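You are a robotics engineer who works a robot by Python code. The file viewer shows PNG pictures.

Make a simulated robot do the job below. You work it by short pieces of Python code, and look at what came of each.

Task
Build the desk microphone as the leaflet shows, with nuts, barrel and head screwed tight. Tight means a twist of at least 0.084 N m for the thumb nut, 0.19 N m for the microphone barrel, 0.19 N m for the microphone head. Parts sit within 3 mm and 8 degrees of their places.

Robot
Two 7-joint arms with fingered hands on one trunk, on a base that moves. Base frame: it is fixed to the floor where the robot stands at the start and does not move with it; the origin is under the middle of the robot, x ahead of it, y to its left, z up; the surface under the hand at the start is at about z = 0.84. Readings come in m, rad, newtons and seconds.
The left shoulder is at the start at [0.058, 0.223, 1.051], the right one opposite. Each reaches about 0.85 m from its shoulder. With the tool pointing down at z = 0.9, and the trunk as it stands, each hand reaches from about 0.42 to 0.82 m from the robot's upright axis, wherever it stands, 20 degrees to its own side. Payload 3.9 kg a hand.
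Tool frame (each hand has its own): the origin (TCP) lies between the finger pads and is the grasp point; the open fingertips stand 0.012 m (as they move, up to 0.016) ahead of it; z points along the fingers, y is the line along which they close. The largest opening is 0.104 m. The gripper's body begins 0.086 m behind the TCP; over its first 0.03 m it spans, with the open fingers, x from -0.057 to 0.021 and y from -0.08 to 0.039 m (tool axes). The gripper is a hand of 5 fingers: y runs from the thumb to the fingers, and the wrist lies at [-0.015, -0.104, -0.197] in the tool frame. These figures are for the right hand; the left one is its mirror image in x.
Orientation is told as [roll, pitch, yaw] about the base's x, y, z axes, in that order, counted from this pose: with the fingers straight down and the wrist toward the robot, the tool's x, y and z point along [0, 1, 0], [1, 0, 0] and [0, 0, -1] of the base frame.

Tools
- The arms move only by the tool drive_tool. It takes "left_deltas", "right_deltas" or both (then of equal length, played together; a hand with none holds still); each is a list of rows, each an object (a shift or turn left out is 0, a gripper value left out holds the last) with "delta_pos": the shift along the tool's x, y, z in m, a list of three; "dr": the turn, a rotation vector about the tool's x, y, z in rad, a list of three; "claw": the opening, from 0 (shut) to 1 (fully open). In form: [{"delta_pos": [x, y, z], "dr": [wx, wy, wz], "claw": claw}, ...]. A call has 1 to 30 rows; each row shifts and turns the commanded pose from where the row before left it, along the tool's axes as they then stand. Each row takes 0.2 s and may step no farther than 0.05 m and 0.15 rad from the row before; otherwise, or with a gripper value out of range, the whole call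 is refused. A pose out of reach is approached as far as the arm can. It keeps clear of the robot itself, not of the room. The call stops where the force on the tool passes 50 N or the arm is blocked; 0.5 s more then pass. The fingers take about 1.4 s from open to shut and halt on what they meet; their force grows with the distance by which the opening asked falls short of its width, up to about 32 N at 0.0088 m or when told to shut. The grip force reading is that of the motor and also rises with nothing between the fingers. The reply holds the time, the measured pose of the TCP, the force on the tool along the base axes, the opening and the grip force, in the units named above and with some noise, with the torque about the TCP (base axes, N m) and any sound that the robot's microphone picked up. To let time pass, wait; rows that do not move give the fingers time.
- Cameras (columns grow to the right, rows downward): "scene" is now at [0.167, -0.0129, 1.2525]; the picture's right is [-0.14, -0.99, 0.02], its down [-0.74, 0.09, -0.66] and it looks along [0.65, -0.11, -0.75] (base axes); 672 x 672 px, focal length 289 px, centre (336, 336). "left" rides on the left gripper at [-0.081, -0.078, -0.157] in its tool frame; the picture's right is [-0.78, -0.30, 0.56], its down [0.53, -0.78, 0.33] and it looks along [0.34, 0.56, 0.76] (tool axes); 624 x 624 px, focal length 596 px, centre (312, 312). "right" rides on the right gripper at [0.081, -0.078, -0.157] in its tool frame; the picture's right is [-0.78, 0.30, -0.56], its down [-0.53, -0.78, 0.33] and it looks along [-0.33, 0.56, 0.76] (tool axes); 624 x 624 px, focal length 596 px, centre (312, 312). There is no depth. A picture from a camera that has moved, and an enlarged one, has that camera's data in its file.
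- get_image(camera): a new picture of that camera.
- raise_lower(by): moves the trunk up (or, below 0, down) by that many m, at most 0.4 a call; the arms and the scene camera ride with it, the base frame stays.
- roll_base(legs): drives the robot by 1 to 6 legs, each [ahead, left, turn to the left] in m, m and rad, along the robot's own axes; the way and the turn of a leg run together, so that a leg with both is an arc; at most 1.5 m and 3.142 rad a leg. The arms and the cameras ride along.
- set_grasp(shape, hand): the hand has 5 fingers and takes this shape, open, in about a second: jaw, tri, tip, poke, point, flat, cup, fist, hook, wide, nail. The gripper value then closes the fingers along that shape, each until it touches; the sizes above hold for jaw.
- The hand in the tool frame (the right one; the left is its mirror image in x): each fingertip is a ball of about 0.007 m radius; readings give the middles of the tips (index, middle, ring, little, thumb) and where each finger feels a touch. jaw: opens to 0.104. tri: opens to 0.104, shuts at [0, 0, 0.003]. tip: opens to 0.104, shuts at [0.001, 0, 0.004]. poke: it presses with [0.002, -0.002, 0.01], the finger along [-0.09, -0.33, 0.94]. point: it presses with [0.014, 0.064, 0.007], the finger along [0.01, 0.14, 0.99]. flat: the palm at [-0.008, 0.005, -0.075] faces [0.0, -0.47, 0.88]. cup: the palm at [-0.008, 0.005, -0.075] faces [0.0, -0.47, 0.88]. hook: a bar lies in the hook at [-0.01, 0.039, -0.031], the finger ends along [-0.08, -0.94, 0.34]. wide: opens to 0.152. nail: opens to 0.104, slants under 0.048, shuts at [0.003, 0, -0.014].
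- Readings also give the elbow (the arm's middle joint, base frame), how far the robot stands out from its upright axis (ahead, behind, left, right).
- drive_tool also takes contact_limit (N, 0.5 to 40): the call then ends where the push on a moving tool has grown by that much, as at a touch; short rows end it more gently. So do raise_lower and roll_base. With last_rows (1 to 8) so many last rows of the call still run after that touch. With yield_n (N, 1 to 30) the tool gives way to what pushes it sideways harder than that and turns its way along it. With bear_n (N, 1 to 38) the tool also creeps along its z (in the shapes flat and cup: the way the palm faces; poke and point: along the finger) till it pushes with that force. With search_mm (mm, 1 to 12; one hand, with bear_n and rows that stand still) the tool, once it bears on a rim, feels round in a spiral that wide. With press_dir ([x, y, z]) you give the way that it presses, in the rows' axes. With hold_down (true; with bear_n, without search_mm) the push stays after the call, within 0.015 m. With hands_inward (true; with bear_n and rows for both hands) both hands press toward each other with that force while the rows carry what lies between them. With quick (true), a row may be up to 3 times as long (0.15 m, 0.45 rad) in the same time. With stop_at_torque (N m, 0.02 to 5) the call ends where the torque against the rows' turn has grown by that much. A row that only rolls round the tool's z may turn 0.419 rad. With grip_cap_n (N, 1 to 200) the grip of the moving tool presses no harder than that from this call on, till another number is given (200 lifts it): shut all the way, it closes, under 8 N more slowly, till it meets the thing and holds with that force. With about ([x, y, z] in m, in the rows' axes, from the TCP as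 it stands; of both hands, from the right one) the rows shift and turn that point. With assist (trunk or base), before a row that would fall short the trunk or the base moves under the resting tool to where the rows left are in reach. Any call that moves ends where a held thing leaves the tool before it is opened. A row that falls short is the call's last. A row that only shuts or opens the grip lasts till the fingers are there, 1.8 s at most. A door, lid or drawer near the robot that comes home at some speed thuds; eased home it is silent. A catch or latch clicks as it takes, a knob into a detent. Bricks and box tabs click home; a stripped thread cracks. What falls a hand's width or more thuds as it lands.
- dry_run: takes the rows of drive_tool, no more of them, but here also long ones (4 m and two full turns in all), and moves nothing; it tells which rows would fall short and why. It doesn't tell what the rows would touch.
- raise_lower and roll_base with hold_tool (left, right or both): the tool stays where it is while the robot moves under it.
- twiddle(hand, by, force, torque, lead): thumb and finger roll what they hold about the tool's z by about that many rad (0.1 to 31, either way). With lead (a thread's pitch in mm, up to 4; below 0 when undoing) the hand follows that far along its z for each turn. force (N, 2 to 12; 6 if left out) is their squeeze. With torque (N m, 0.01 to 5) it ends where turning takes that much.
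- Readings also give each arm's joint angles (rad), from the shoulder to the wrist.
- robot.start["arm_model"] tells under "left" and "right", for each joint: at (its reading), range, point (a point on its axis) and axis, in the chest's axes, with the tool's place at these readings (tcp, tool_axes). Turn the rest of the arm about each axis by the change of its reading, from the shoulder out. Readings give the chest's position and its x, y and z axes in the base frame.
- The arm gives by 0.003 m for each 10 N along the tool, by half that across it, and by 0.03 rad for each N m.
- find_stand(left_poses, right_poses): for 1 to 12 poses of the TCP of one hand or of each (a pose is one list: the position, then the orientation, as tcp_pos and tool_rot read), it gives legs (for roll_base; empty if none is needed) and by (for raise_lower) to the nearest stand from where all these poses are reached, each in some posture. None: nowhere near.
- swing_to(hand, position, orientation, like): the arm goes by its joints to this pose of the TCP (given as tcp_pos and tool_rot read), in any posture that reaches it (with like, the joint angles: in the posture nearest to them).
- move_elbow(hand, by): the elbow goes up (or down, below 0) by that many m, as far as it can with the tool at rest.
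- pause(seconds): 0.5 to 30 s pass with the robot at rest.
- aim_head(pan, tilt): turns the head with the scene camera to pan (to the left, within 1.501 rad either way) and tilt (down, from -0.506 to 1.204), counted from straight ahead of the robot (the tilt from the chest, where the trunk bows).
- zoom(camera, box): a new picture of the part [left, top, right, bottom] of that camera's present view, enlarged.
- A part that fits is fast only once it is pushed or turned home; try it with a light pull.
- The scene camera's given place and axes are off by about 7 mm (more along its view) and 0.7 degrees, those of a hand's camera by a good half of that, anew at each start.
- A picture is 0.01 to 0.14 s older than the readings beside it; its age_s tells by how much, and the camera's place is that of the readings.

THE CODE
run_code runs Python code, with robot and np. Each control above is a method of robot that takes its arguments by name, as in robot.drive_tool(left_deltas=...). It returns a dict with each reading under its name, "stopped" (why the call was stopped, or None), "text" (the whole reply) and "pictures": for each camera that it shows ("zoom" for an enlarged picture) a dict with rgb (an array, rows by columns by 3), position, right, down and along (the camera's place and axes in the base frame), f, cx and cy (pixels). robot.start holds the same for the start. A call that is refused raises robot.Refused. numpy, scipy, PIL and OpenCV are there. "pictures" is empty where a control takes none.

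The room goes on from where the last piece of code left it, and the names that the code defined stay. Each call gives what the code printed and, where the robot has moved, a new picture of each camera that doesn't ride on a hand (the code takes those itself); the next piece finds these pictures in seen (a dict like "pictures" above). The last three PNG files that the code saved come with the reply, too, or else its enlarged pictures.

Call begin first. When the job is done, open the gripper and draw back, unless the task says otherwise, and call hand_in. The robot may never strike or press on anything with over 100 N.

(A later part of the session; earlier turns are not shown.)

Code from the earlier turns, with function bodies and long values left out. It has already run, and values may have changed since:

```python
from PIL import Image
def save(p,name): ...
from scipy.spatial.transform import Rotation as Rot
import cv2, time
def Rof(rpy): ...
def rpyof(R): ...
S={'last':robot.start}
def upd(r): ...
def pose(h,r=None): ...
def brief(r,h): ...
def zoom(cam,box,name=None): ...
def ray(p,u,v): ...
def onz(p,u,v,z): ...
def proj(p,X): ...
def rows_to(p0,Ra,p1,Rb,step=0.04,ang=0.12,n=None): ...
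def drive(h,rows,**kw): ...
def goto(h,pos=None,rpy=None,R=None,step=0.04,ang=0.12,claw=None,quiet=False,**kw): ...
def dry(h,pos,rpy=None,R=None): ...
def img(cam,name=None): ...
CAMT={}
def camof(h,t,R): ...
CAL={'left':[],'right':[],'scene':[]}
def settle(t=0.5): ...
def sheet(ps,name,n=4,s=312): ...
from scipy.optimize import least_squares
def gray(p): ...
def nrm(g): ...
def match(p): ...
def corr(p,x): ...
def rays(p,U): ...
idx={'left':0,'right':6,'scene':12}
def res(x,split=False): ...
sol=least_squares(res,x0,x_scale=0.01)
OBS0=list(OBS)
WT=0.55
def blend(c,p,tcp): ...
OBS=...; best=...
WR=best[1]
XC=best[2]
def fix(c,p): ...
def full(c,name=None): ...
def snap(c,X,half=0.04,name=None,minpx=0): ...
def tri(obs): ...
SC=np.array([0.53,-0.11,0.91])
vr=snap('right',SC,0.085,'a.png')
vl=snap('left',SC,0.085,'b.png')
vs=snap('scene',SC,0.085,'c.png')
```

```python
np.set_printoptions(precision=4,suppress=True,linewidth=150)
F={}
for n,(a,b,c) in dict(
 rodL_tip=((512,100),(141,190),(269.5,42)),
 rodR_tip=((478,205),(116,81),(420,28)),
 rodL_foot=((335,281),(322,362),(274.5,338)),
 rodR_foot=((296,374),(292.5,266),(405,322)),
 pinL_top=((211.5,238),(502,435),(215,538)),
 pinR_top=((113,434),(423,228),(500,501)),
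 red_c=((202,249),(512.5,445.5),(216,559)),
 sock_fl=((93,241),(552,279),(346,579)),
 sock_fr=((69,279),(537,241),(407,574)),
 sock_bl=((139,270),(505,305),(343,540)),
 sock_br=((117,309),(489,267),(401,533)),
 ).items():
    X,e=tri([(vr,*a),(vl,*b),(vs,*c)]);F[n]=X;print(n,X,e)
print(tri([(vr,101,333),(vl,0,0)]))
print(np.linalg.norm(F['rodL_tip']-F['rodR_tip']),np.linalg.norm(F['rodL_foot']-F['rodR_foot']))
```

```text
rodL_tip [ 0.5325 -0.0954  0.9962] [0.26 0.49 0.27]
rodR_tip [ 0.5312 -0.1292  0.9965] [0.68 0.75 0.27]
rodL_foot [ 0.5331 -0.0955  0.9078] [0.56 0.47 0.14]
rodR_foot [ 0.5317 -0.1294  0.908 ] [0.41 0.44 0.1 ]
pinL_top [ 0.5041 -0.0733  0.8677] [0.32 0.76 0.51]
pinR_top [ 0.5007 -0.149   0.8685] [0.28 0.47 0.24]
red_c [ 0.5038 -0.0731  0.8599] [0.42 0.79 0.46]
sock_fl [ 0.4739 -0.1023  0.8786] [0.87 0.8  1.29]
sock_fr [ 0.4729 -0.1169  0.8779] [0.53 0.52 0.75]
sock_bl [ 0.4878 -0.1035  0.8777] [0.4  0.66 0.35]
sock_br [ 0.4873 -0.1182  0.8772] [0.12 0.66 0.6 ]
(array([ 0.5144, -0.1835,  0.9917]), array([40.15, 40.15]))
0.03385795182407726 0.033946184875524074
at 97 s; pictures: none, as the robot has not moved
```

```python
from PIL import ImageDraw
def over(p,name,pts=(),lines=(),texts=(),scale=1):
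    im=Image.fromarray(np.asarray(p['rgb']).astype(np.uint8))
    if scale!=1: im=im.resize((im.width*scale,im.height*scale),Image.BICUBIC)
    d=ImageDraw.Draw(im)
    for L in lines:
        col=(255,0,255)
        if isinstance(L,tuple): L,col=L
        uv=proj(p,np.asarray(L))*scale-0.5;d.line([tuple(x) for x in uv],fill=col,width=1)
    for X in pts:
        u,v=proj(p,X)*scale-0.5;d.line([u-5,v,u+5,v],fill=(0,255,255));d.line([u,v-5,u,v+5],fill=(0,255,255))
    for X,s in texts:
        u,v=proj(p,X)*scale;d.text((u,v),s,fill=(0,0,255))
    im.save(name)
def circ(c,r,R=np.eye(3),n=48):
    a=np.linspace(0,2*np.pi,n+1);return np.asarray(c)+r*(np.outer(np.cos(a),R[:,0])+np.outer(np.sin(a),R[:,1]))
def toolgrid(h,p,name,ax):
    t,R=pose(h);L=[];T=[]
    e=np.eye(3)[ax]
    for a in np.arange(-0.1,0.101,0.02):
        L.append(([t+R@(e*a+[0,0,0.02]),t+R@(e*a+[0,0,-0.2])],(255,0,0) if abs(a)<1e-6 else (120,120,255)));T.append((t+R@(e*a+[0,0,0.022]),'%d'%round(a*1000)))
    for z in np.arange(-0.2,0.021,0.02):
        L.append(([t+R@(e*-.1+[0,0,z]),t+R@(e*.1+[0,0,z])],(255,0,0) if abs(z)<1e-6 else (120,120,255)));T.append((t+R@(e*.1+[0,0,z]),'%d'%round(z*1000)))
    over(p,name,lines=L,texts=T,pts=[t+R@np.array(f) for f in S['last'][h+'_fingertips']])
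goto('left',[0.52,0.22,1.12],[0,0,-0.3])
goto('right',[0.60,-0.16,1.16],[0,0,1.25]);robot.aim_head(pan=-0.25,tilt=0.1);settle()
t,R=pose('right');p=snap('scene',t+[0,0,0.08],0.13);toolgrid('right',p,'a.png',1)
goto('right',[0.60,-0.16,1.16],[0,0,-0.3]);settle()
t,R=pose('right');p=snap('scene',t+[0,0,0.08],0.13);toolgrid('right',p,'b.png',0)
```

```text
left t 99.2 stop None pos [0.5214, 0.2211, 1.1204] rot [-0.001, -0.004, -0.298] F [-0.3, 0.3, -0.6] T [0.01, 0.0, 0.01] w 0.0173 gf 0.2
right t 100.9 stop None pos [0.6002, -0.1598, 1.1595] rot [0.007, 0.003, 1.253] F [0.5, -0.9, 0.9] T [-0.03, 0.05, 0.0] w 0.0149 gf 0.1
right t 106.1 stop None pos [0.5997, -0.1599, 1.1592] rot [0.002, -0.004, -0.301] F [0.0, -0.7, -0.1] T [0.01, 0.0, -0.01] w 0.0149 gf 0.0
at 107 s; pictures: scene, a.png, b.png
```

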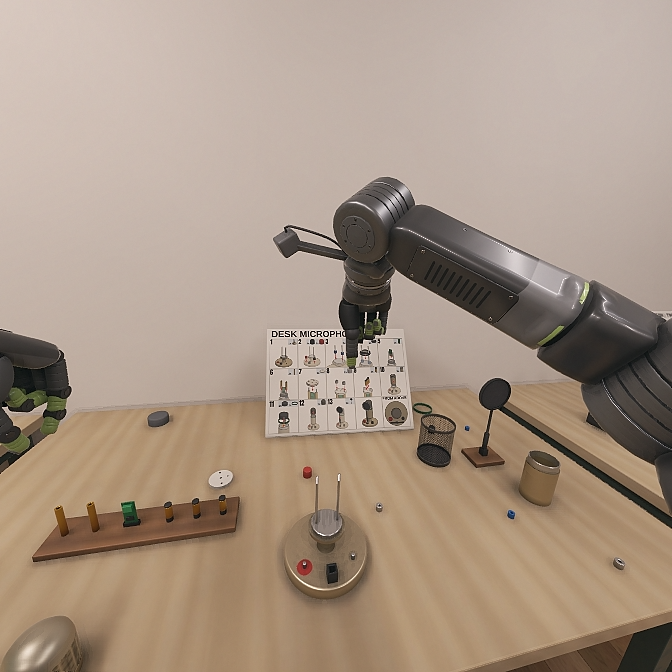

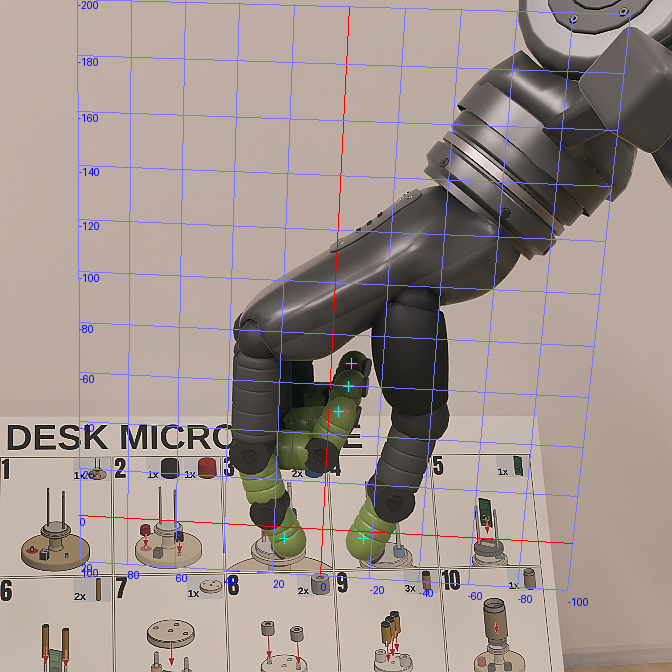

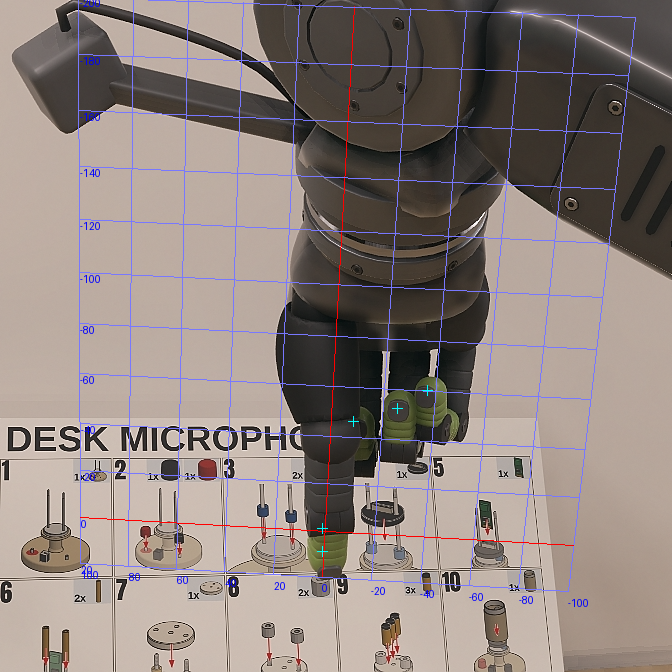

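```python
def Rl(h,yaw,lean=0.):
    s=1 if h=='right' else -1
    return Rof([0,0,yaw])@Rot.from_rotvec([0,s*lean,0]).as_matrix()
goto('right',[0.55,-0.33,1.12],[0,0,0.6])
robot.aim_head(pan=-0.25,tilt=0.7)
for yaw in [-0.8,-0.4,0,0.3]:
    for lean in [0.25]:
        print(yaw,lean,dry('left',[0.728,-0.112,0.856],R=Rl('left',yaw,lean))[:250].split('\n')[0])
for yaw in [0,0.3,0.6]:
    print(yaw,dry('left',[0.504,-0.073,0.875],R=Rl('left',yaw,0.25))[:250].split('\n')[0])
for yaw in [0,-0.3,-0.6]:
    print(yaw,dry('right',[0.501,-0.149,0.875],R=Rl('right',yaw,0.25))[:250].split('\n')[0])
settle()
vs=snap('scene',[0.728,-0.112,0.85],0.03,'a.png')
```

```text
right t 108.8 stop None pos [0.5513, -0.3297, 1.1196] rot [-0.002, -0.006, 0.599] F [0.5, -0.4, -0.4] T [0.0, 0.0, 0.0] w 0.0149 gf 0.1
-0.8 0.25 left hand would fall short: row 1 (row 1: the arm is stretched; short by 0.062 m and 0.07 rad; the last pose is in reach with the trunk moved by -0.15 m; with assist the robot looks for a place from which the rows are in reach)
-0.4 0.25 left hand would fall short: row 1 (row 1: the arm is stretched; short by 0.018 m and 0.017 rad; the last pose is in reach with the trunk moved by -0.05 m; with assist the robot looks for a place from which the rows are in reach)
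0 0.25 every row is in reach
0.3 0.25 every row is in reach
0 every row is in reach
0.3 every row is in reach
0.6 every row is in reach
0 every row is in reach
-0.3 every row is in reach
-0.6 every row is in reach
at 111 s; pictures: scene, a.png
```

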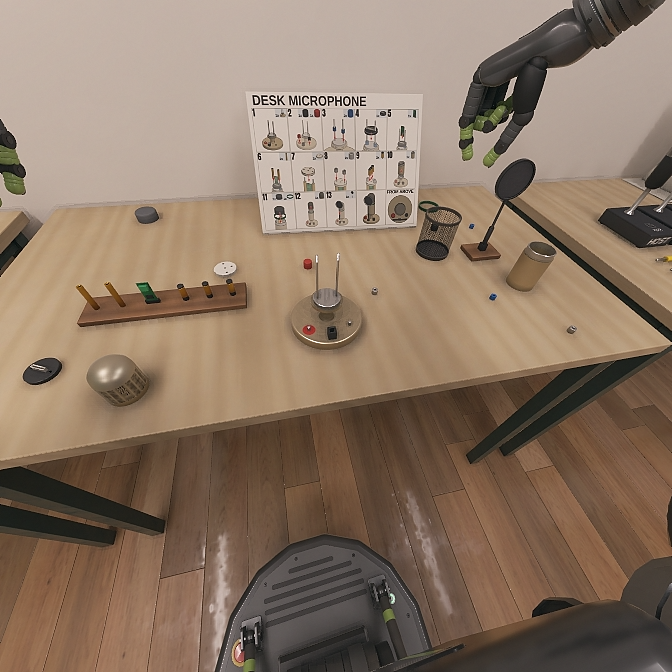

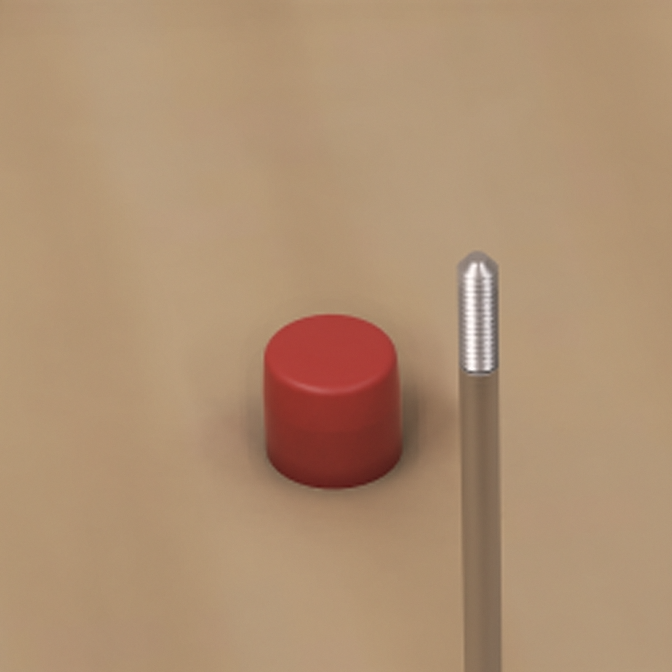

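```python
RL=Rl('left',0.0,0.25)
goto('left',[0.70,-0.02,1.08],R=RL,claw=0.35)
goto('left',[0.728,-0.10,0.92],R=RL,step=0.025)
r=settle();print(r['left_elbow'])
K=np.array([0.728,-0.112,0.85])
vl=snap('left',K,0.03,'a.png');vs=snap('scene',K,0.03,'b.png')
```

```text
left t 112.7 stop None pos [0.6999, -0.0213, 1.0794] rot [-0.251, 0.008, 0.0] F [-0.3, 1.1, -1.0] T [0.01, -0.04, 0.05] w 0.038 gf 0.0
left t 115.3 stop None pos [0.7304, -0.1007, 0.9201] rot [-0.247, -0.001, -0.003] F [0.5, -0.4, -0.6] T [0.01, -0.06, 0.01] w 0.038 gf 0.0
[0.367, 0.1255, 1.0795]
at 116 s; pictures: scene, a.png, b.png
```

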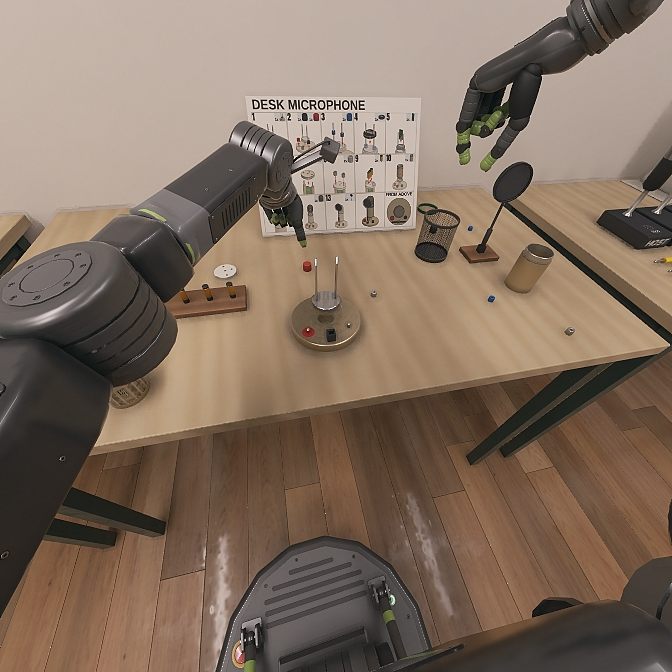

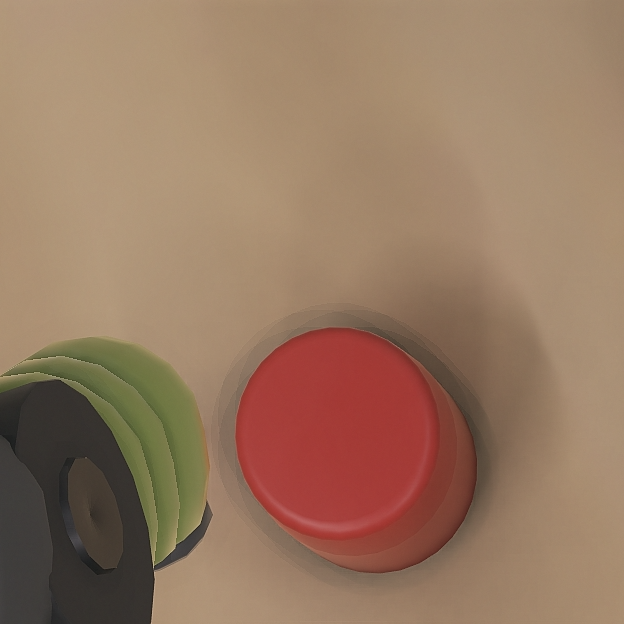

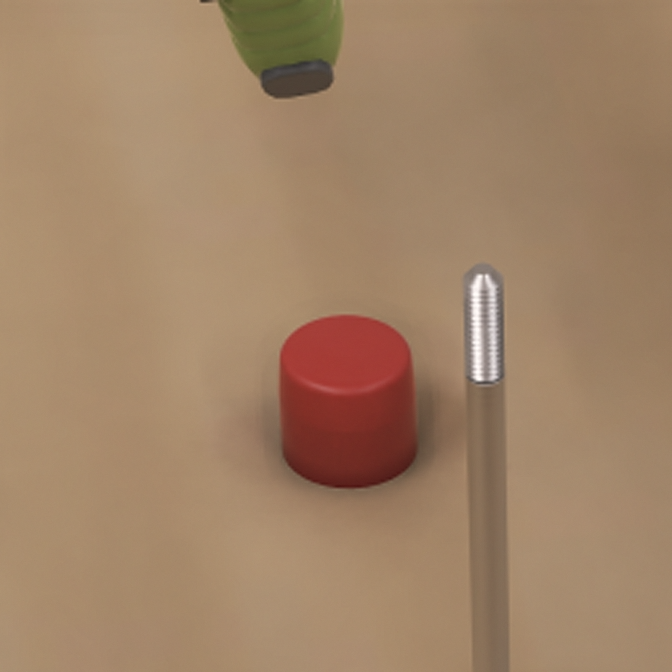

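```python
def fitcyl(obs,c0,r0,zs0,fixr=False,fixz=None,samer=True):
    # obs: list of (picture, level index, [pixels]); vertical axis; returns centre xy, radius per level, z per level
    nl=len(zs0)
    def unpack(x):
        r=np.full(nl,x[2]) if samer else x[2:2+nl]
        return x[:2],r,x[-nl:]
    def f(x):
        c,r,zs=unpack(x);o=[]
        for p,l,U in obs:
            for u,v in U:
                X=onz(p,u,v,zs[l]);o.append((np.linalg.norm(X[:2]-c)-r[l])*1000)
        if fixr: o+=list((r-np.array(r0))*1e5)
        if fixz is not None:
            for l in fixz: o.append((zs[l]-zs0[l])*1e5)
        return np.array(o)
    x0=np.r_[c0[:2],([np.mean(r0)] if samer else np.ones(nl)*r0),zs0]
    s=least_squares(f,x0,x_scale=0.001)
    c,r,zs=unpack(s.x);print('c',c,'r',r,'z',zs,'rms mm',np.sqrt(np.mean(s.fun**2)).round(3))
    return c,r,zs
c,r_,zs=fitcyl([(vl,1,[(236,435),(338,327),(440,440),(262,365),(270,510)]),(vl,0,[(477,468),(378,573),(450,538),(330,563)]),
 (vs,1,[(346,315),(280,357),(412,355),(310,322),(385,323)]),(vs,0,[(349,487),(283,452),(417,448),(310,479),(390,478)])],K,0.009,[0.84,0.857],samer=False)
over(vl,'a.png',lines=[circ([*c,z],q) for z,q in zip(zs,r_)]);over(vs,'b.png',lines=[circ([*c,z],q) for z,q in zip(zs,r_)])
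```

```text
c [ 0.7153 -0.1103] r [0.01   0.0094] z [0.84  0.856] rms mm 0.223
at 116 s; pictures: a.png, b.png
```

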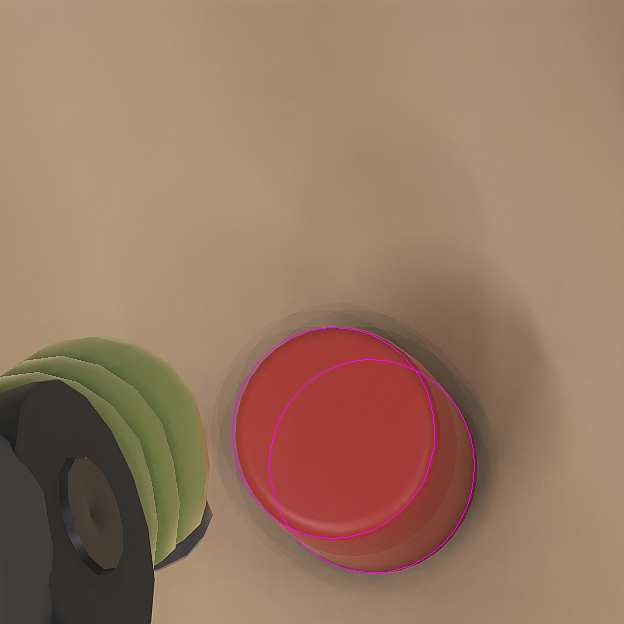

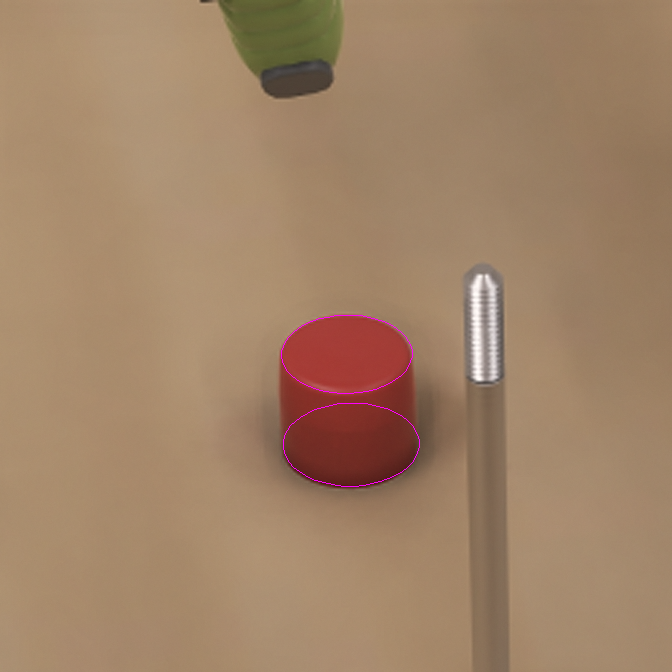

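```python
ZT=0.840
def tcp_for(P,R,off=(0,0,0.0038)): return np.asarray(P)-R@np.array(off)
def est(h):
    # best estimate of the tool pose: blend of reading and the hand camera's place
    p=img(h);t,R=pose(h);cc=np.array([0.081 if h=='right' else -0.081,-0.078,-0.157])
    M=np.stack([p['right'],p['down'],p['along']],1)
    R2=M@CAMT[h][1].T
    Rb=Rot.from_matrix([R,R2]).mean([0.35,0.65]).as_matrix()
    return 0.55*t+0.45*(p['position']-R2@cc),Rb
def shift(h,d,w=(0,0,0),step=0.02,ang=0.1,claw=None,about=None,quiet=False,**kw):
    # relative move in base axes; w is a rotation vector in base axes, about the base point `about` (default TCP)
    t,R=pose(h);Q=Rot.from_rotvec(w).as_matrix()
    a=t if about is None else np.asarray(about)
    rows=rows_to(t,R,a+Q@(t-a)+np.asarray(d,float),Q@R,step,ang)
    if claw is not None: rows[0]['claw']=claw
    while rows:
        r=drive(h,rows[:30],**kw);rows=rows[30:]
        if r['stopped']: break
    if not quiet: brief(r,h)
    return r
def fine(h,pos,R,**kw):
    settle();t,Ra=est(h)
    r=shift(h,np.asarray(pos)-t,Rot.from_matrix(R@Ra.T).as_rotvec(),**kw);return r
def tips(h):
    t,R=pose(h);f=np.array(S['last'][h+'_fingertips']);return t+R@f[0],t+R@f[4]
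def grip(h,c,**kw):
    r=drive(h,[{'claw':c}],**kw);brief(r,h)
    print([l for l in r['text'].split('\n') if l.startswith(h+'_fingertips') or 'touch' in l or 'sound' in l or 'hear' in l]);return r
K=np.array([0.7153,-0.1103,0.8495])
goto('left',tcp_for(K+[0,0,0.02],RL),R=RL,step=0.015)
fine('left',tcp_for(K,RL),RL,step=0.005,contact_limit=4)
settle();print(tips('left'))
vl=snap('left',K,0.035,'a.png');vs=snap('scene',K,0.035,'b.png')
```

```text
left t 117.0 stop None pos [0.7135, -0.1083, 0.8737] rot [-0.247, -0.001, -0.001] F [0.8, -0.4, -0.5] T [0.01, 0.01, -0.04] w 0.038 gf 0.1
left t 119.1 stop None pos [0.716, -0.1087, 0.8522] rot [-0.248, -0.003, -0.001] F [-0.3, 0.5, -0.4] T [-0.02, 0.01, 0.0] w 0.0379 gf 0.0
(array([ 0.7409, -0.1095,  0.8481]), array([ 0.6899, -0.1101,  0.8497]))
at 120 s; pictures: scene, a.png, b.png
```

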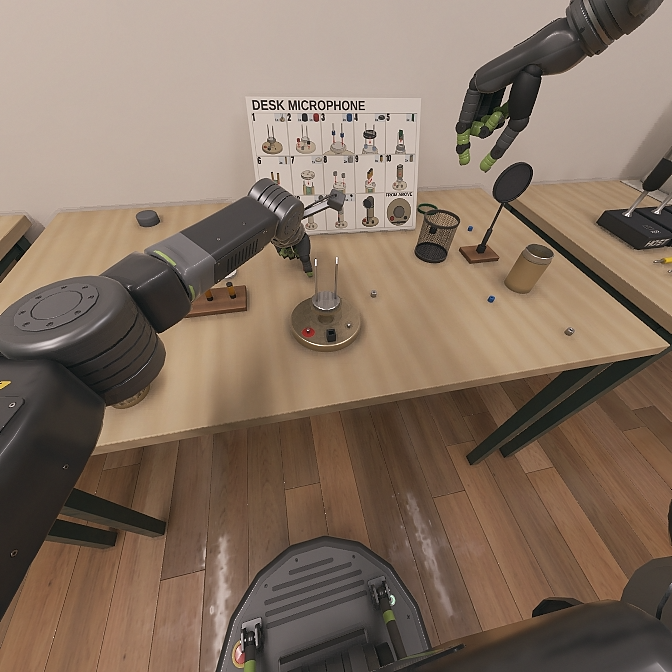

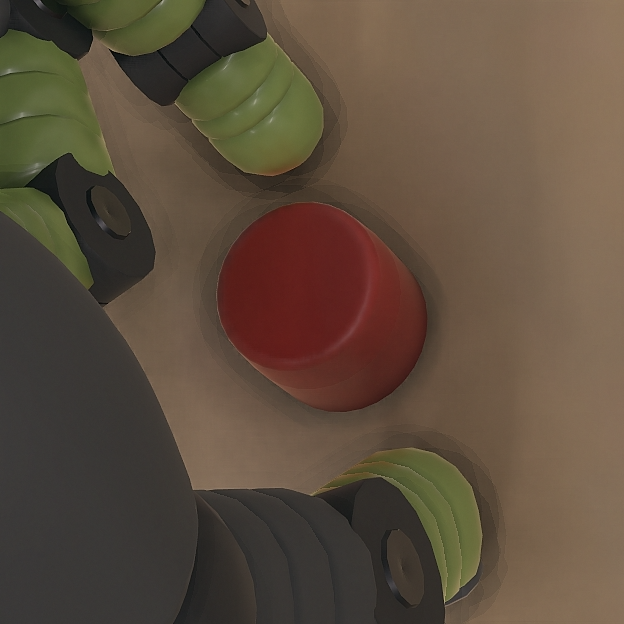

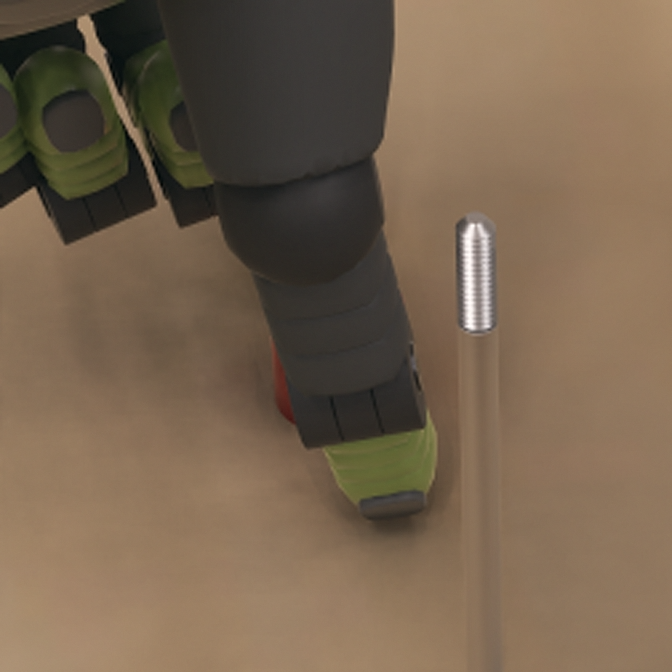

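```python
def ball(p,c,r):
    d=np.asarray(c)-p['position'];d/=np.linalg.norm(d);a=np.cross(d,p['down']);a/=np.linalg.norm(a);b=np.cross(d,a)
    return circ(c,r,np.stack([a,b,d],1))
def tipsE(h):
    t,R=est(h);f=np.array(S['last'][h+'_fingertips']);return t+R@f[0],t+R@f[4]
over(vl,'a.png',lines=[circ([*K[:2],0.84],0.01),circ([*K[:2],0.856],0.0094)]+[ball(vl,c,0.007) for c in tipsE('left')])
r=grip('left',0.0,grip_cap_n=12)
print(r['text'])
r=shift('left',[0,0,0.03],step=0.008)
settle()
t,R=est('left')
vl=snap('left',t,0.035,'b.png')
```

```text
left t 121.1 stop None pos [0.716, -0.1089, 0.8522] rot [-0.248, -0.003, 0.001] F [-1.4, 0.0, -0.3] T [0.0, 0.01, -0.01] w 0.0186 gf 12.0
['left_fingertips: [[-0.0008, 0.0141, 0.0033], [0.0095, -0.0034, -0.0499], [0.0254, -0.0071, -0.0582], [0.0359, -0.0079, -0.0644], [0.0002, -0.0145, 0.0026]]', 'left_touch: [[-0.0004, 0.01, 0.0019], -, -, -, [0.0001, -0.0094, 0.0026]]']
time: 121.1
left_tcp_pos: [0.716, -0.1089, 0.8522]
left_tool_rot: [-0.248, -0.003, 0.001]
left_contact_force: [-1.4, 0.0, -0.3]
left_mean force: [0.0, 0.22, 0.13]
left_ft_torque: [0.0, 0.01, -0.01]
left_grip_width: 0.0186
left_finger_force: 12.0
left_shape: tip
left_fingertips: [[-0.0008, 0.0141, 0.0033], [0.0095, -0.0034, -0.0499], [0.0254, -0.0071, -0.0582], [0.0359, -0.0079, -0.0644], [0.0002, -0.0145, 0.0026]]
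left_touch: [[-0.0004, 0.01, 0.0019], -, -, -, [0.0001, -0.0094, 0.0026]]
left_joint angles: [1.689, -0.162, -1.527, 0.6, 1.164, -0.955, 0.956]
left_elbow: [0.3742, 0.1485, 1.0444]
right_tcp_pos: [0.5498, -0.3306, 1.1186]
right_tool_rot: [-0.002, -0.004, 0.597]
right_contact_force: [-0.1, -0.4, -0.6]
right_mean force: [-0.02, -0.03, -0.05]
right_ft_torque: [-0.02, 0.03, -0.02]
right_grip_width: 0.0149
right_finger_force: 0.0
right_shape: tip
right_fingertips: [[0.0009, 0.0157, 0.0044], [-0.0086, -0.0036, -0.0473], [-0.025, -0.0073, -0.0545], [-0.0361, -0.0082, -0.0621], [0.0008, -0.0163, 0.0027]]
right_joint angles: [2.147, 0.976, -1.339, 1.337, 1.789, -1.539, -0.143]
right_elbow: [0.2373, -0.4801, 1.1437]
left joints allow a turn about the tool's z of: [0.698, -0.349]
trunk travel left (down, up): [-0.18, 0.211]
robot x, y, heading: [-0.0042, -0.0019, 0.001]
stands out: [0.758, 0.421, 0.284, 0.554]
chest position: [0.0197, -0.001, 1.0623]
chest axes: [[0.987, 0.0004, -0.1609], [0.0, 1.0, 0.0022], [0.1609, -0.0022, 0.987]]
head pan, tilt: [-0.248, 0.7]
left t 122.5 stop None pos [0.7144, -0.1088, 0.8832] rot [-0.248, -0.003, 0.001] F [-0.2, 0.8, 0.0] T [0.02, -0.01, 0.01] w 0.0171 gf 11.9
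at 123 s; pictures: scene, a.png, b.png
```

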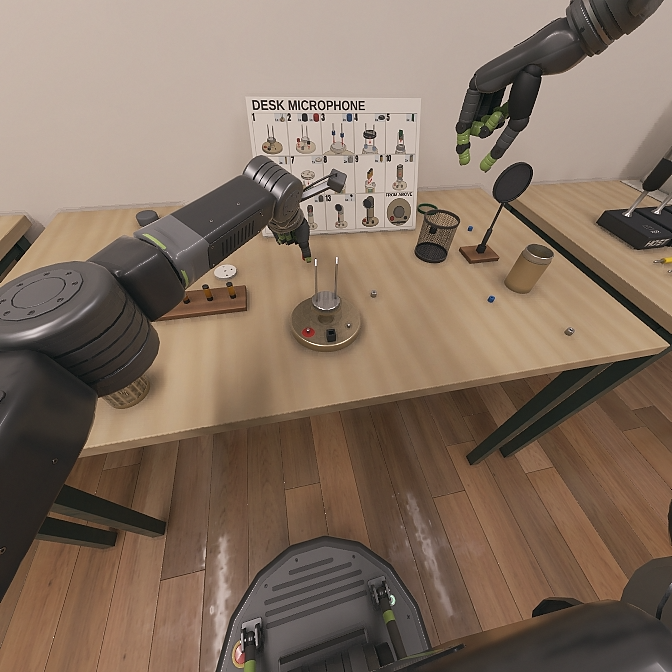

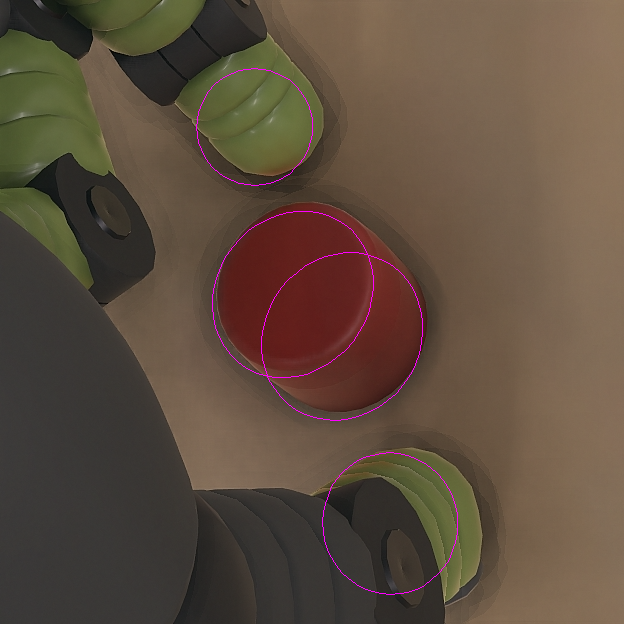

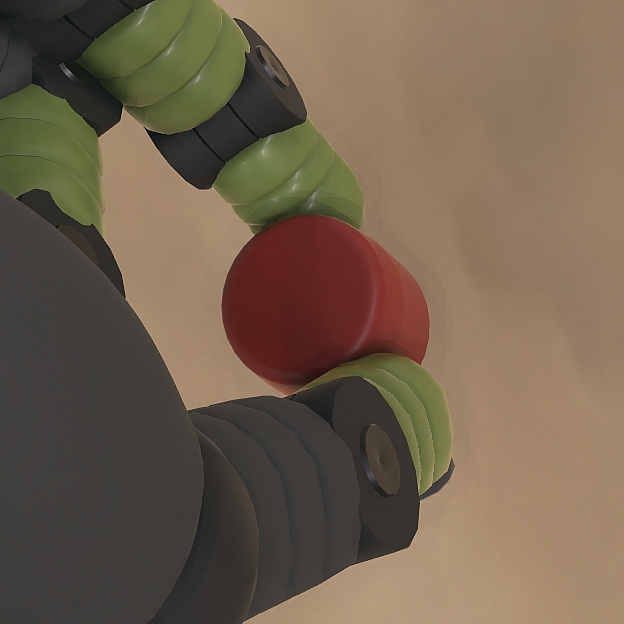

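```python
def view_pose(h,target,az,el,dist,px=(170,250),roll=0.):
    # camera looks at target along azimuth az, elevation el (down positive); target lands on pixel px (mirrored for left)
    d=np.array([np.cos(az)*np.cos(el),np.sin(az)*np.cos(el),-np.sin(el)])
    u=px[0] if h=='right' else 624-px[0]
    dc=np.array([(u-312)/596.3,(px[1]-312)/596.3,1]);dc/=np.linalg.norm(dc)
    c,Rc=CAMT[h];dt=Rc@dc
    left=np.array([-np.sin(az),np.cos(az),0])
    R=Rot.align_vectors([d,left],[dt,[1,0,0]],weights=[1e6,1])[0].as_matrix()
    R=Rot.from_rotvec(d*roll).as_matrix()@R
    return np.asarray(target)-d*dist-R@c,R
def wrist(h,t,R): return t+R@np.array([-0.015 if h=='right' else 0.015,-0.104,-0.197])
PL=np.array([0.5040,-0.0732,0.868]);PR=np.array([0.5008,-0.1490,0.868])
for az in [1.0,1.3]:
  for el in [0.3,0.4]:
    for roll in [0,0.4]:
        t,R=view_pose('right',PL,az,el,0.33,roll=roll)
        print(az,el,roll,t,rpyof(R),wrist('right',t,R),dry('right',t,R=R)[:150].split('\n')[0])
RL2=Rl('left',0.35,0.25)
goto('left',[0.70,-0.09,1.05],R=RL)
goto('left',[0.49,-0.04,1.05],R=RL2)
goto('left',[0.495,-0.05,0.92],R=RL2,step=0.02,contact_limit=5)
```

```text
1.0 0.3 0 [ 0.4786 -0.2331  0.8922] [ 0.0348 -0.6886  1.0648] [ 0.3983 -0.4231  0.9777] every row is in reach
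1.0 0.3 0.4 [ 0.4637 -0.2319  0.8696] [ 0.5151 -0.6325  0.6468] [ 0.3858 -0.4287  0.9404] every row is in reach
1.0 0.4 0 [ 0.4803 -0.2304  0.9069] [ 0.0426 -0.5888  1.0602] [ 0.4052 -0.4124  1.0123] every row is in reach
1.0 0.4 0.4 [ 0.4642 -0.2311  0.8851] [ 0.4749 -0.5383  0.669 ] [ 0.3907 -0.4211  0.9763] every row is in reach
1.3 0.3 0 [ 0.527  -0.2334  0.8922] [ 0.0348 -0.6886  1.3648] [ 0.5064 -0.4387  0.9777] every row is in reach
1.3 0.3 0.4 [ 0.5124 -0.2367  0.8696] [ 0.5151 -0.6325  0.9468] [ 0.4961 -0.4478  0.9404] every row is in reach
1.3 0.4 0 [ 0.5279 -0.2304  0.9069] [ 0.0426 -0.5888  1.3602] [ 0.5098 -0.4264  1.0123] every row is in reach
1.3 0.4 0.4 [ 0.5127 -0.2358  0.8851] [ 0.4749 -0.5383  0.969 ] [ 0.4985 -0.4391  0.9763] every row is in reach
left t 124.4 stop None pos [0.7024, -0.0898, 1.0517] rot [-0.257, 0.002, -0.001] F [0.4, 0.1, 0.5] T [0.01, 0.0, 0.01] w 0.0171 gf 12.4
left t 126.5 stop None pos [0.4874, -0.0411, 1.049] rot [-0.249, 0.0, 0.355] F [0.0, -0.5, -0.5] T [0.02, -0.03, 0.02] w 0.0173 gf 12.1
left t 132.3 stop None pos [0.4958, -0.0497, 0.9207] rot [-0.247, -0.001, 0.347] F [0.2, 0.1, 0.0] T [0.04, 0.01, -0.01] w 0.0173 gf 11.9
at 132 s; pictures: scene
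```

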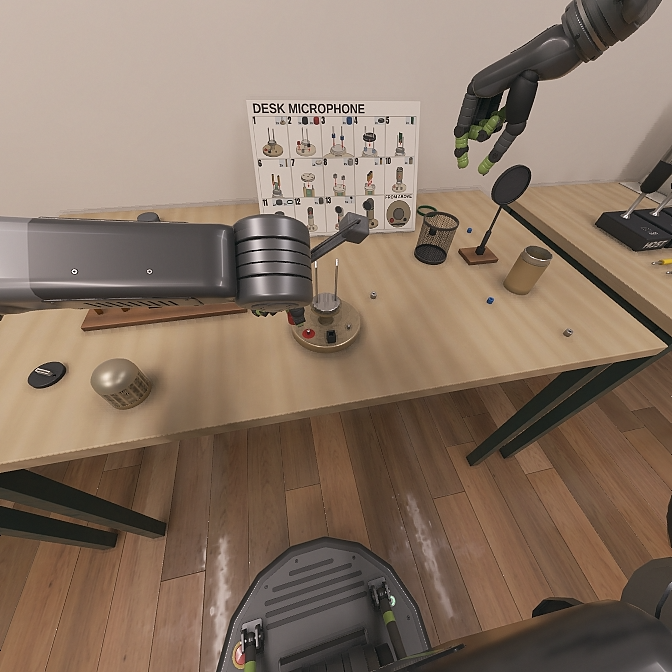

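```python
t,R=view_pose('right',PL,1.1,0.38,0.35)
goto('right',t+[0,0,0.12],R=R)
goto('right',t,R=R,step=0.03)
print(S['last']['right_elbow'])
T=tcp_for(PL+[0,0,0.0095+0.007],RL2)
goto('left',T+[0,0.005,0.012],R=RL2,step=0.01,contact_limit=4)
fine('left',T,RL2,step=0.005,contact_limit=4)
settle()
vr=snap('right',PL+[0,0,0.008],0.03,'a.png');vl=snap('left',PL+[0,0,0.008],0.03,'b.png');vs=snap('scene',PL+[0,0,0.008],0.03,'c.png')
```

```text
right t 134.8 stop None pos [0.4859, -0.2493, 1.0334] rot [0.047, -0.608, 1.16] F [-0.7, 0.9, 0.0] T [0.0, -0.01, 0.0] w 0.0149 gf 0.1
right t 136.3 stop None pos [0.487, -0.2479, 0.9111] rot [0.038, -0.609, 1.157] F [0.7, -0.3, 0.5] T [0.01, -0.01, 0.01] w 0.0149 gf 0.1
[0.1424, -0.5394, 1.0252]
left t 138.4 stop None pos [0.5055, -0.0684, 0.8996] rot [-0.247, -0.001, 0.347] F [0.3, 1.1, 0.5] T [0.01, -0.04, 0.0] w 0.0171 gf 12.1
left t 140.0 stop None pos [0.5043, -0.0717, 0.8881] rot [-0.257, 0.0, 0.356] F [0.8, -0.4, 0.6] T [0.01, -0.01, -0.02] w 0.0171 gf 11.6
at 140 s; pictures: scene, a.png, b.png, c.png
```

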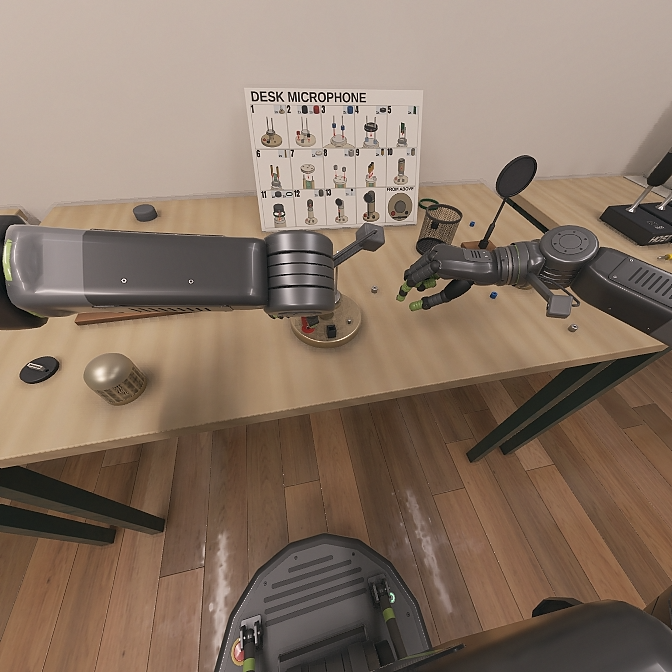

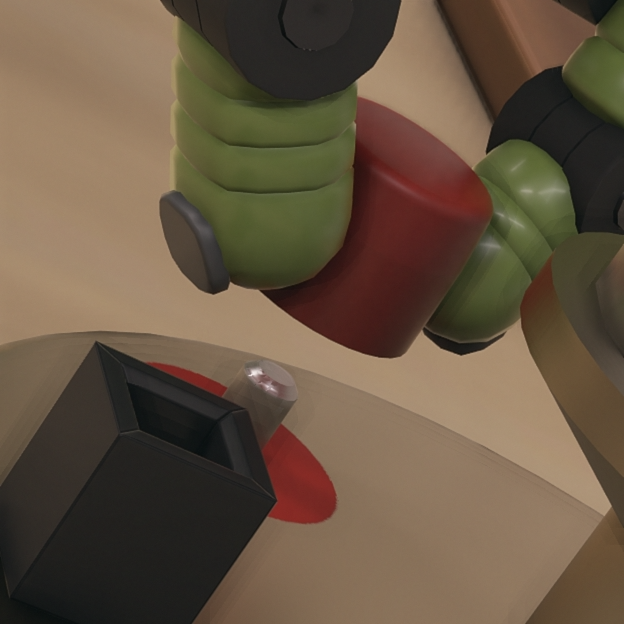

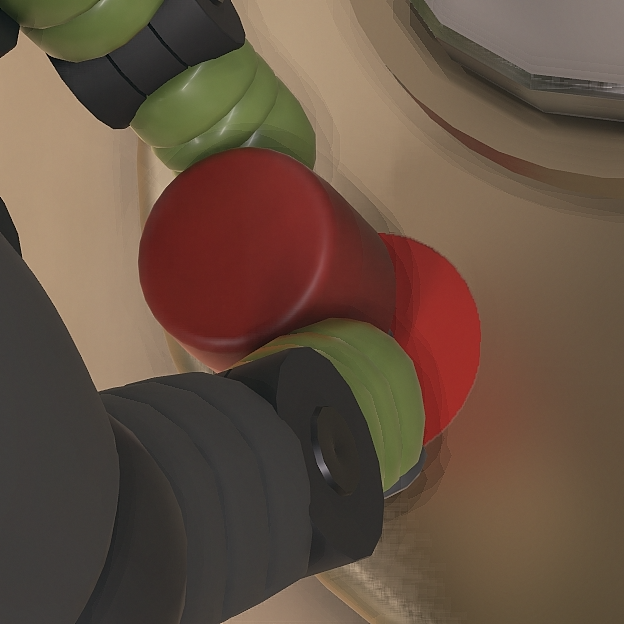

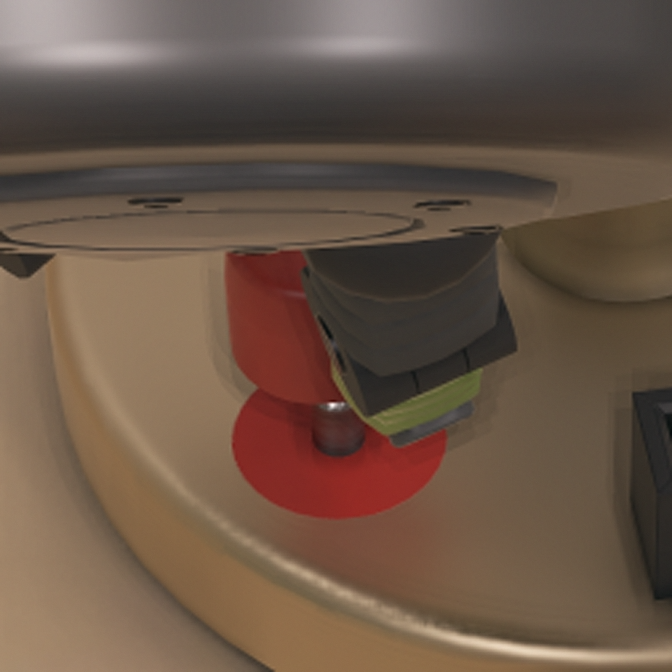

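```python
def level(p,X,half=0.03,N=640):
    a=np.asarray(X)-p['position'];d=np.linalg.norm(a);a=a/d
    rt=np.cross(a,[0,0,1]);rt/=np.linalg.norm(rt);dn=np.cross(a,rt)
    q=dict(p);q.update(along=a,right=rt,down=dn,f=N/2*d/half,cx=N/2,cy=N/2)
    Kq=np.array([[q['f'],0,N/2-.5],[0,q['f'],N/2-.5],[0,0,1]]);Kp=np.array([[p['f'],0,p['cx']-.5],[0,p['f'],p['cy']-.5],[0,0,1]])
    H=Kp@np.stack([p['right'],p['down'],p['along']])@np.stack([rt,dn,a],1)@np.linalg.inv(Kq)
    q['rgb']=cv2.warpPerspective(np.asarray(p['rgb']).astype(np.uint8),H,(N,N),flags=cv2.INTER_CUBIC|cv2.WARP_INVERSE_MAP)
    return q
def look(c,X,half=0.025,name=None,gain=1.0):
    q=level(snap(c,X,half*1.35),X,half)
    if gain!=1: q['rgb']=(255*(q['rgb']/255.)**(1/gain)).astype(np.uint8)
    if name: save(q,name)
    return q
def reg(p,X,u,v):
    # shift the camera so that the known point X lands on pixel (u,v)
    o,d=ray(p,u,v);e=np.asarray(X)-o;e=e-d*(e@d);q=dict(p);q['position']=p['position']+e
    print('reg shift mm',(e*1000).round(2));return q
X=PL+[0,0,0.008]
vr=look('right',X,0.025,gain=1.3);vl=look('left',X,0.025,gain=1.3);vs=look('scene',X,0.025,gain=1.3)
L=[circ([*PL[:2],0.875],0.01),circ([*PL[:2],0.891],0.0094),(circ([*PL[:2],0.860],0.0125),(0,255,0)),(circ(PL,0.003),(0,255,0))]
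for v,n in [(vr,'a'),(vl,'b'),(vs,'c')]: over(v,n+'.png',lines=L)
```

```text
at 140 s; pictures: a.png, b.png, c.png
```

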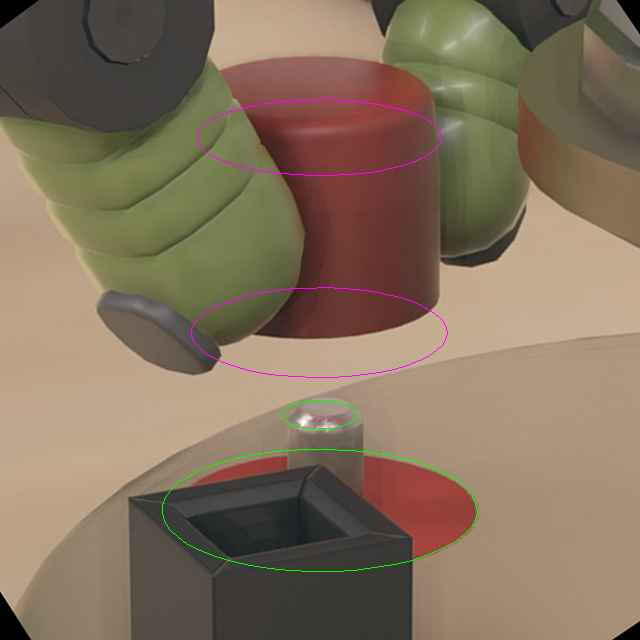

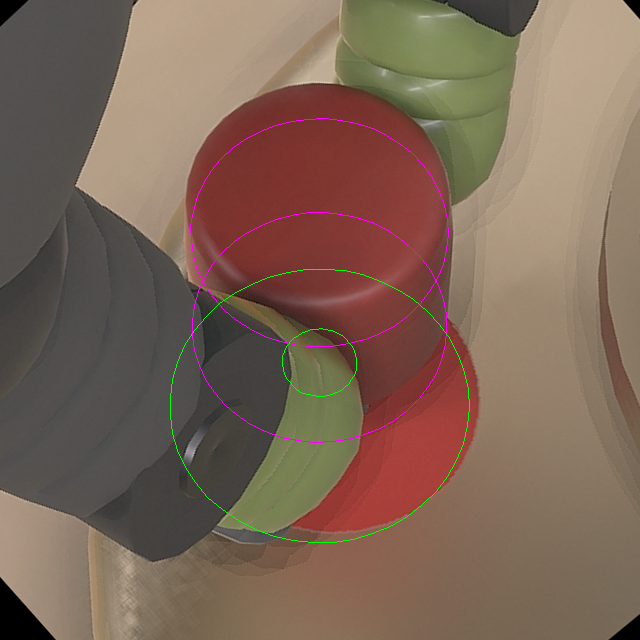

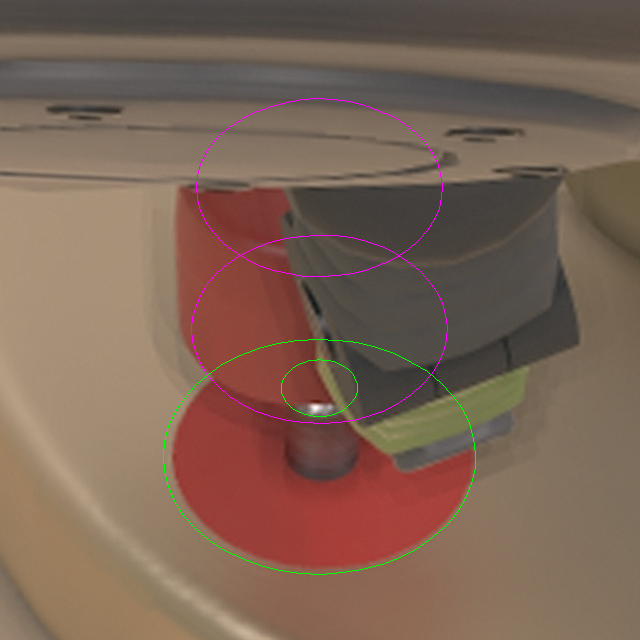

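```python
a=reg(vr,PL,325,411);b=reg(vl,[*PL[:2],0.860],338,398);c_=reg(vs,[*PL[:2],0.860],322.5,455)
c,r_,zs=fitcyl([(a,0,[(315,338),(439,296),(400,326)]),(a,1,[(315,56),(436,97),(400,66)]),
 (b,1,[(186,195),(318,84),(448,195),(230,110),(405,112)]),
 (c_,0,[(179,315),(300,404),(225,385)])],PL,0.01,[0.877,0.893],samer=False)
print('offset',(PL[:2]-c)*1000)
for v,n in [(a,'a'),(b,'b'),(c_,'c')]: over(v,n+'.png',lines=[circ([*c,z],q) for z,q in zip(zs,r_)]+[(circ([*PL[:2],0.860],0.0118),(0,255,0))])
```

```text
reg shift mm [-0.41  0.07 -0.31]
reg shift mm [-1.36  0.74 -0.18]
reg shift mm [ 0.    0.2  -0.02]
c [ 0.5036 -0.0716] r [0.0097 0.0095] z [0.8773 0.8939] rms mm 0.226
offset [ 0.4036 -1.5782]
at 140 s; pictures: a.png, b.png, c.png
```

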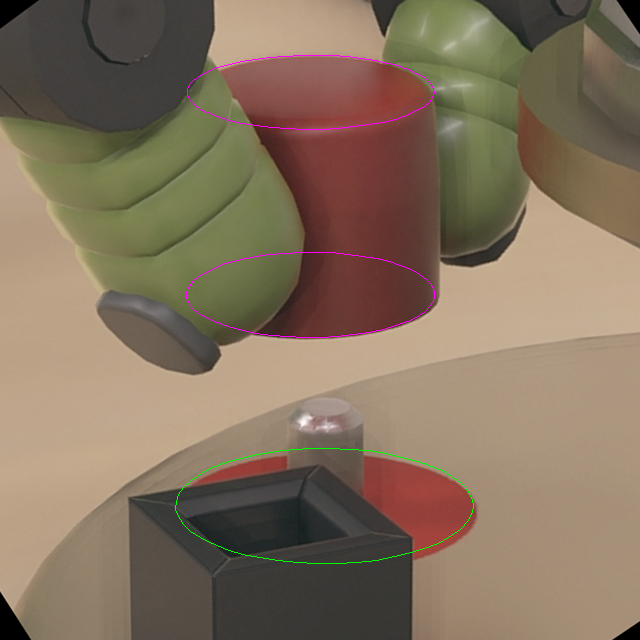

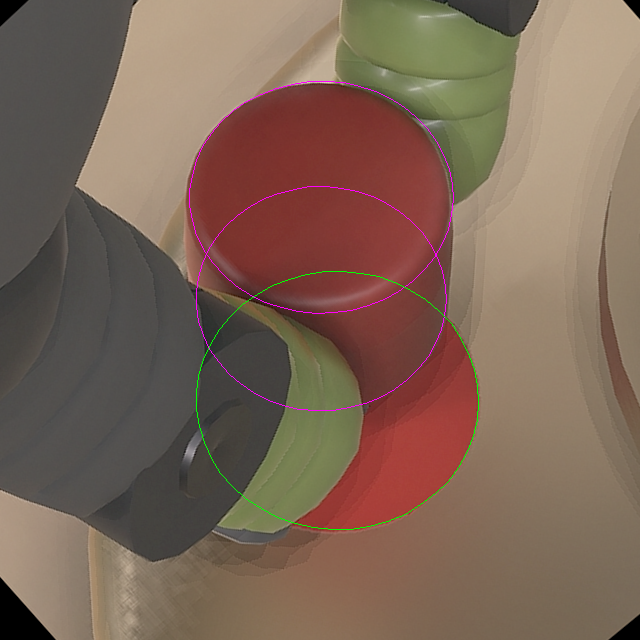

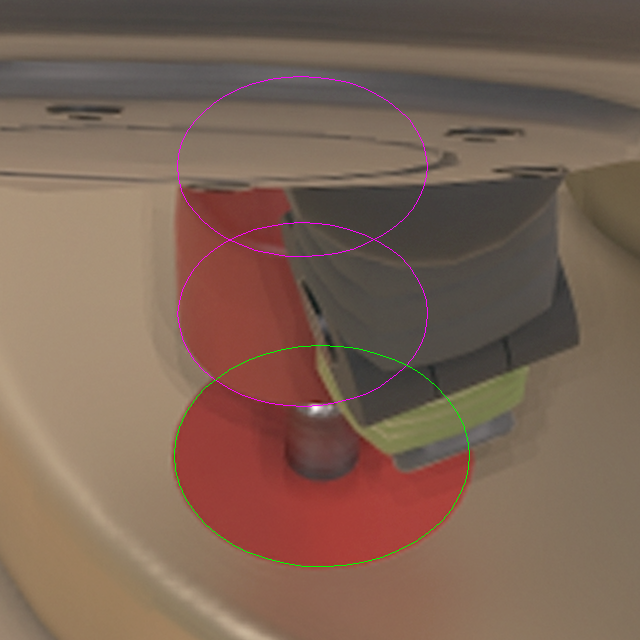

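```python
shift('left',[0.0003,-0.0015,-0.007],step=0.003,contact_limit=4)
settle()
X=PL+[0,0,0.004]
vr=look('right',X,0.02,gain=1.3);vs=look('scene',X,0.02,gain=1.3)
L=[circ([*PL[:2],0.870],0.0098),(circ([*PL[:2],0.860],0.0118),(0,255,0)),(circ(PL,0.003),(0,255,0))]
for v,n in [(vr,'a'),(vs,'c')]: over(v,n+'.png',lines=L)
```

```text
left t 141.4 stop None pos [0.5043, -0.0734, 0.8826] rot [-0.257, -0.001, 0.358] F [0.4, -0.1, -0.4] T [0.0, 0.02, 0.02] w 0.016 gf 11.7
at 142 s; pictures: scene, a.png, c.png
```

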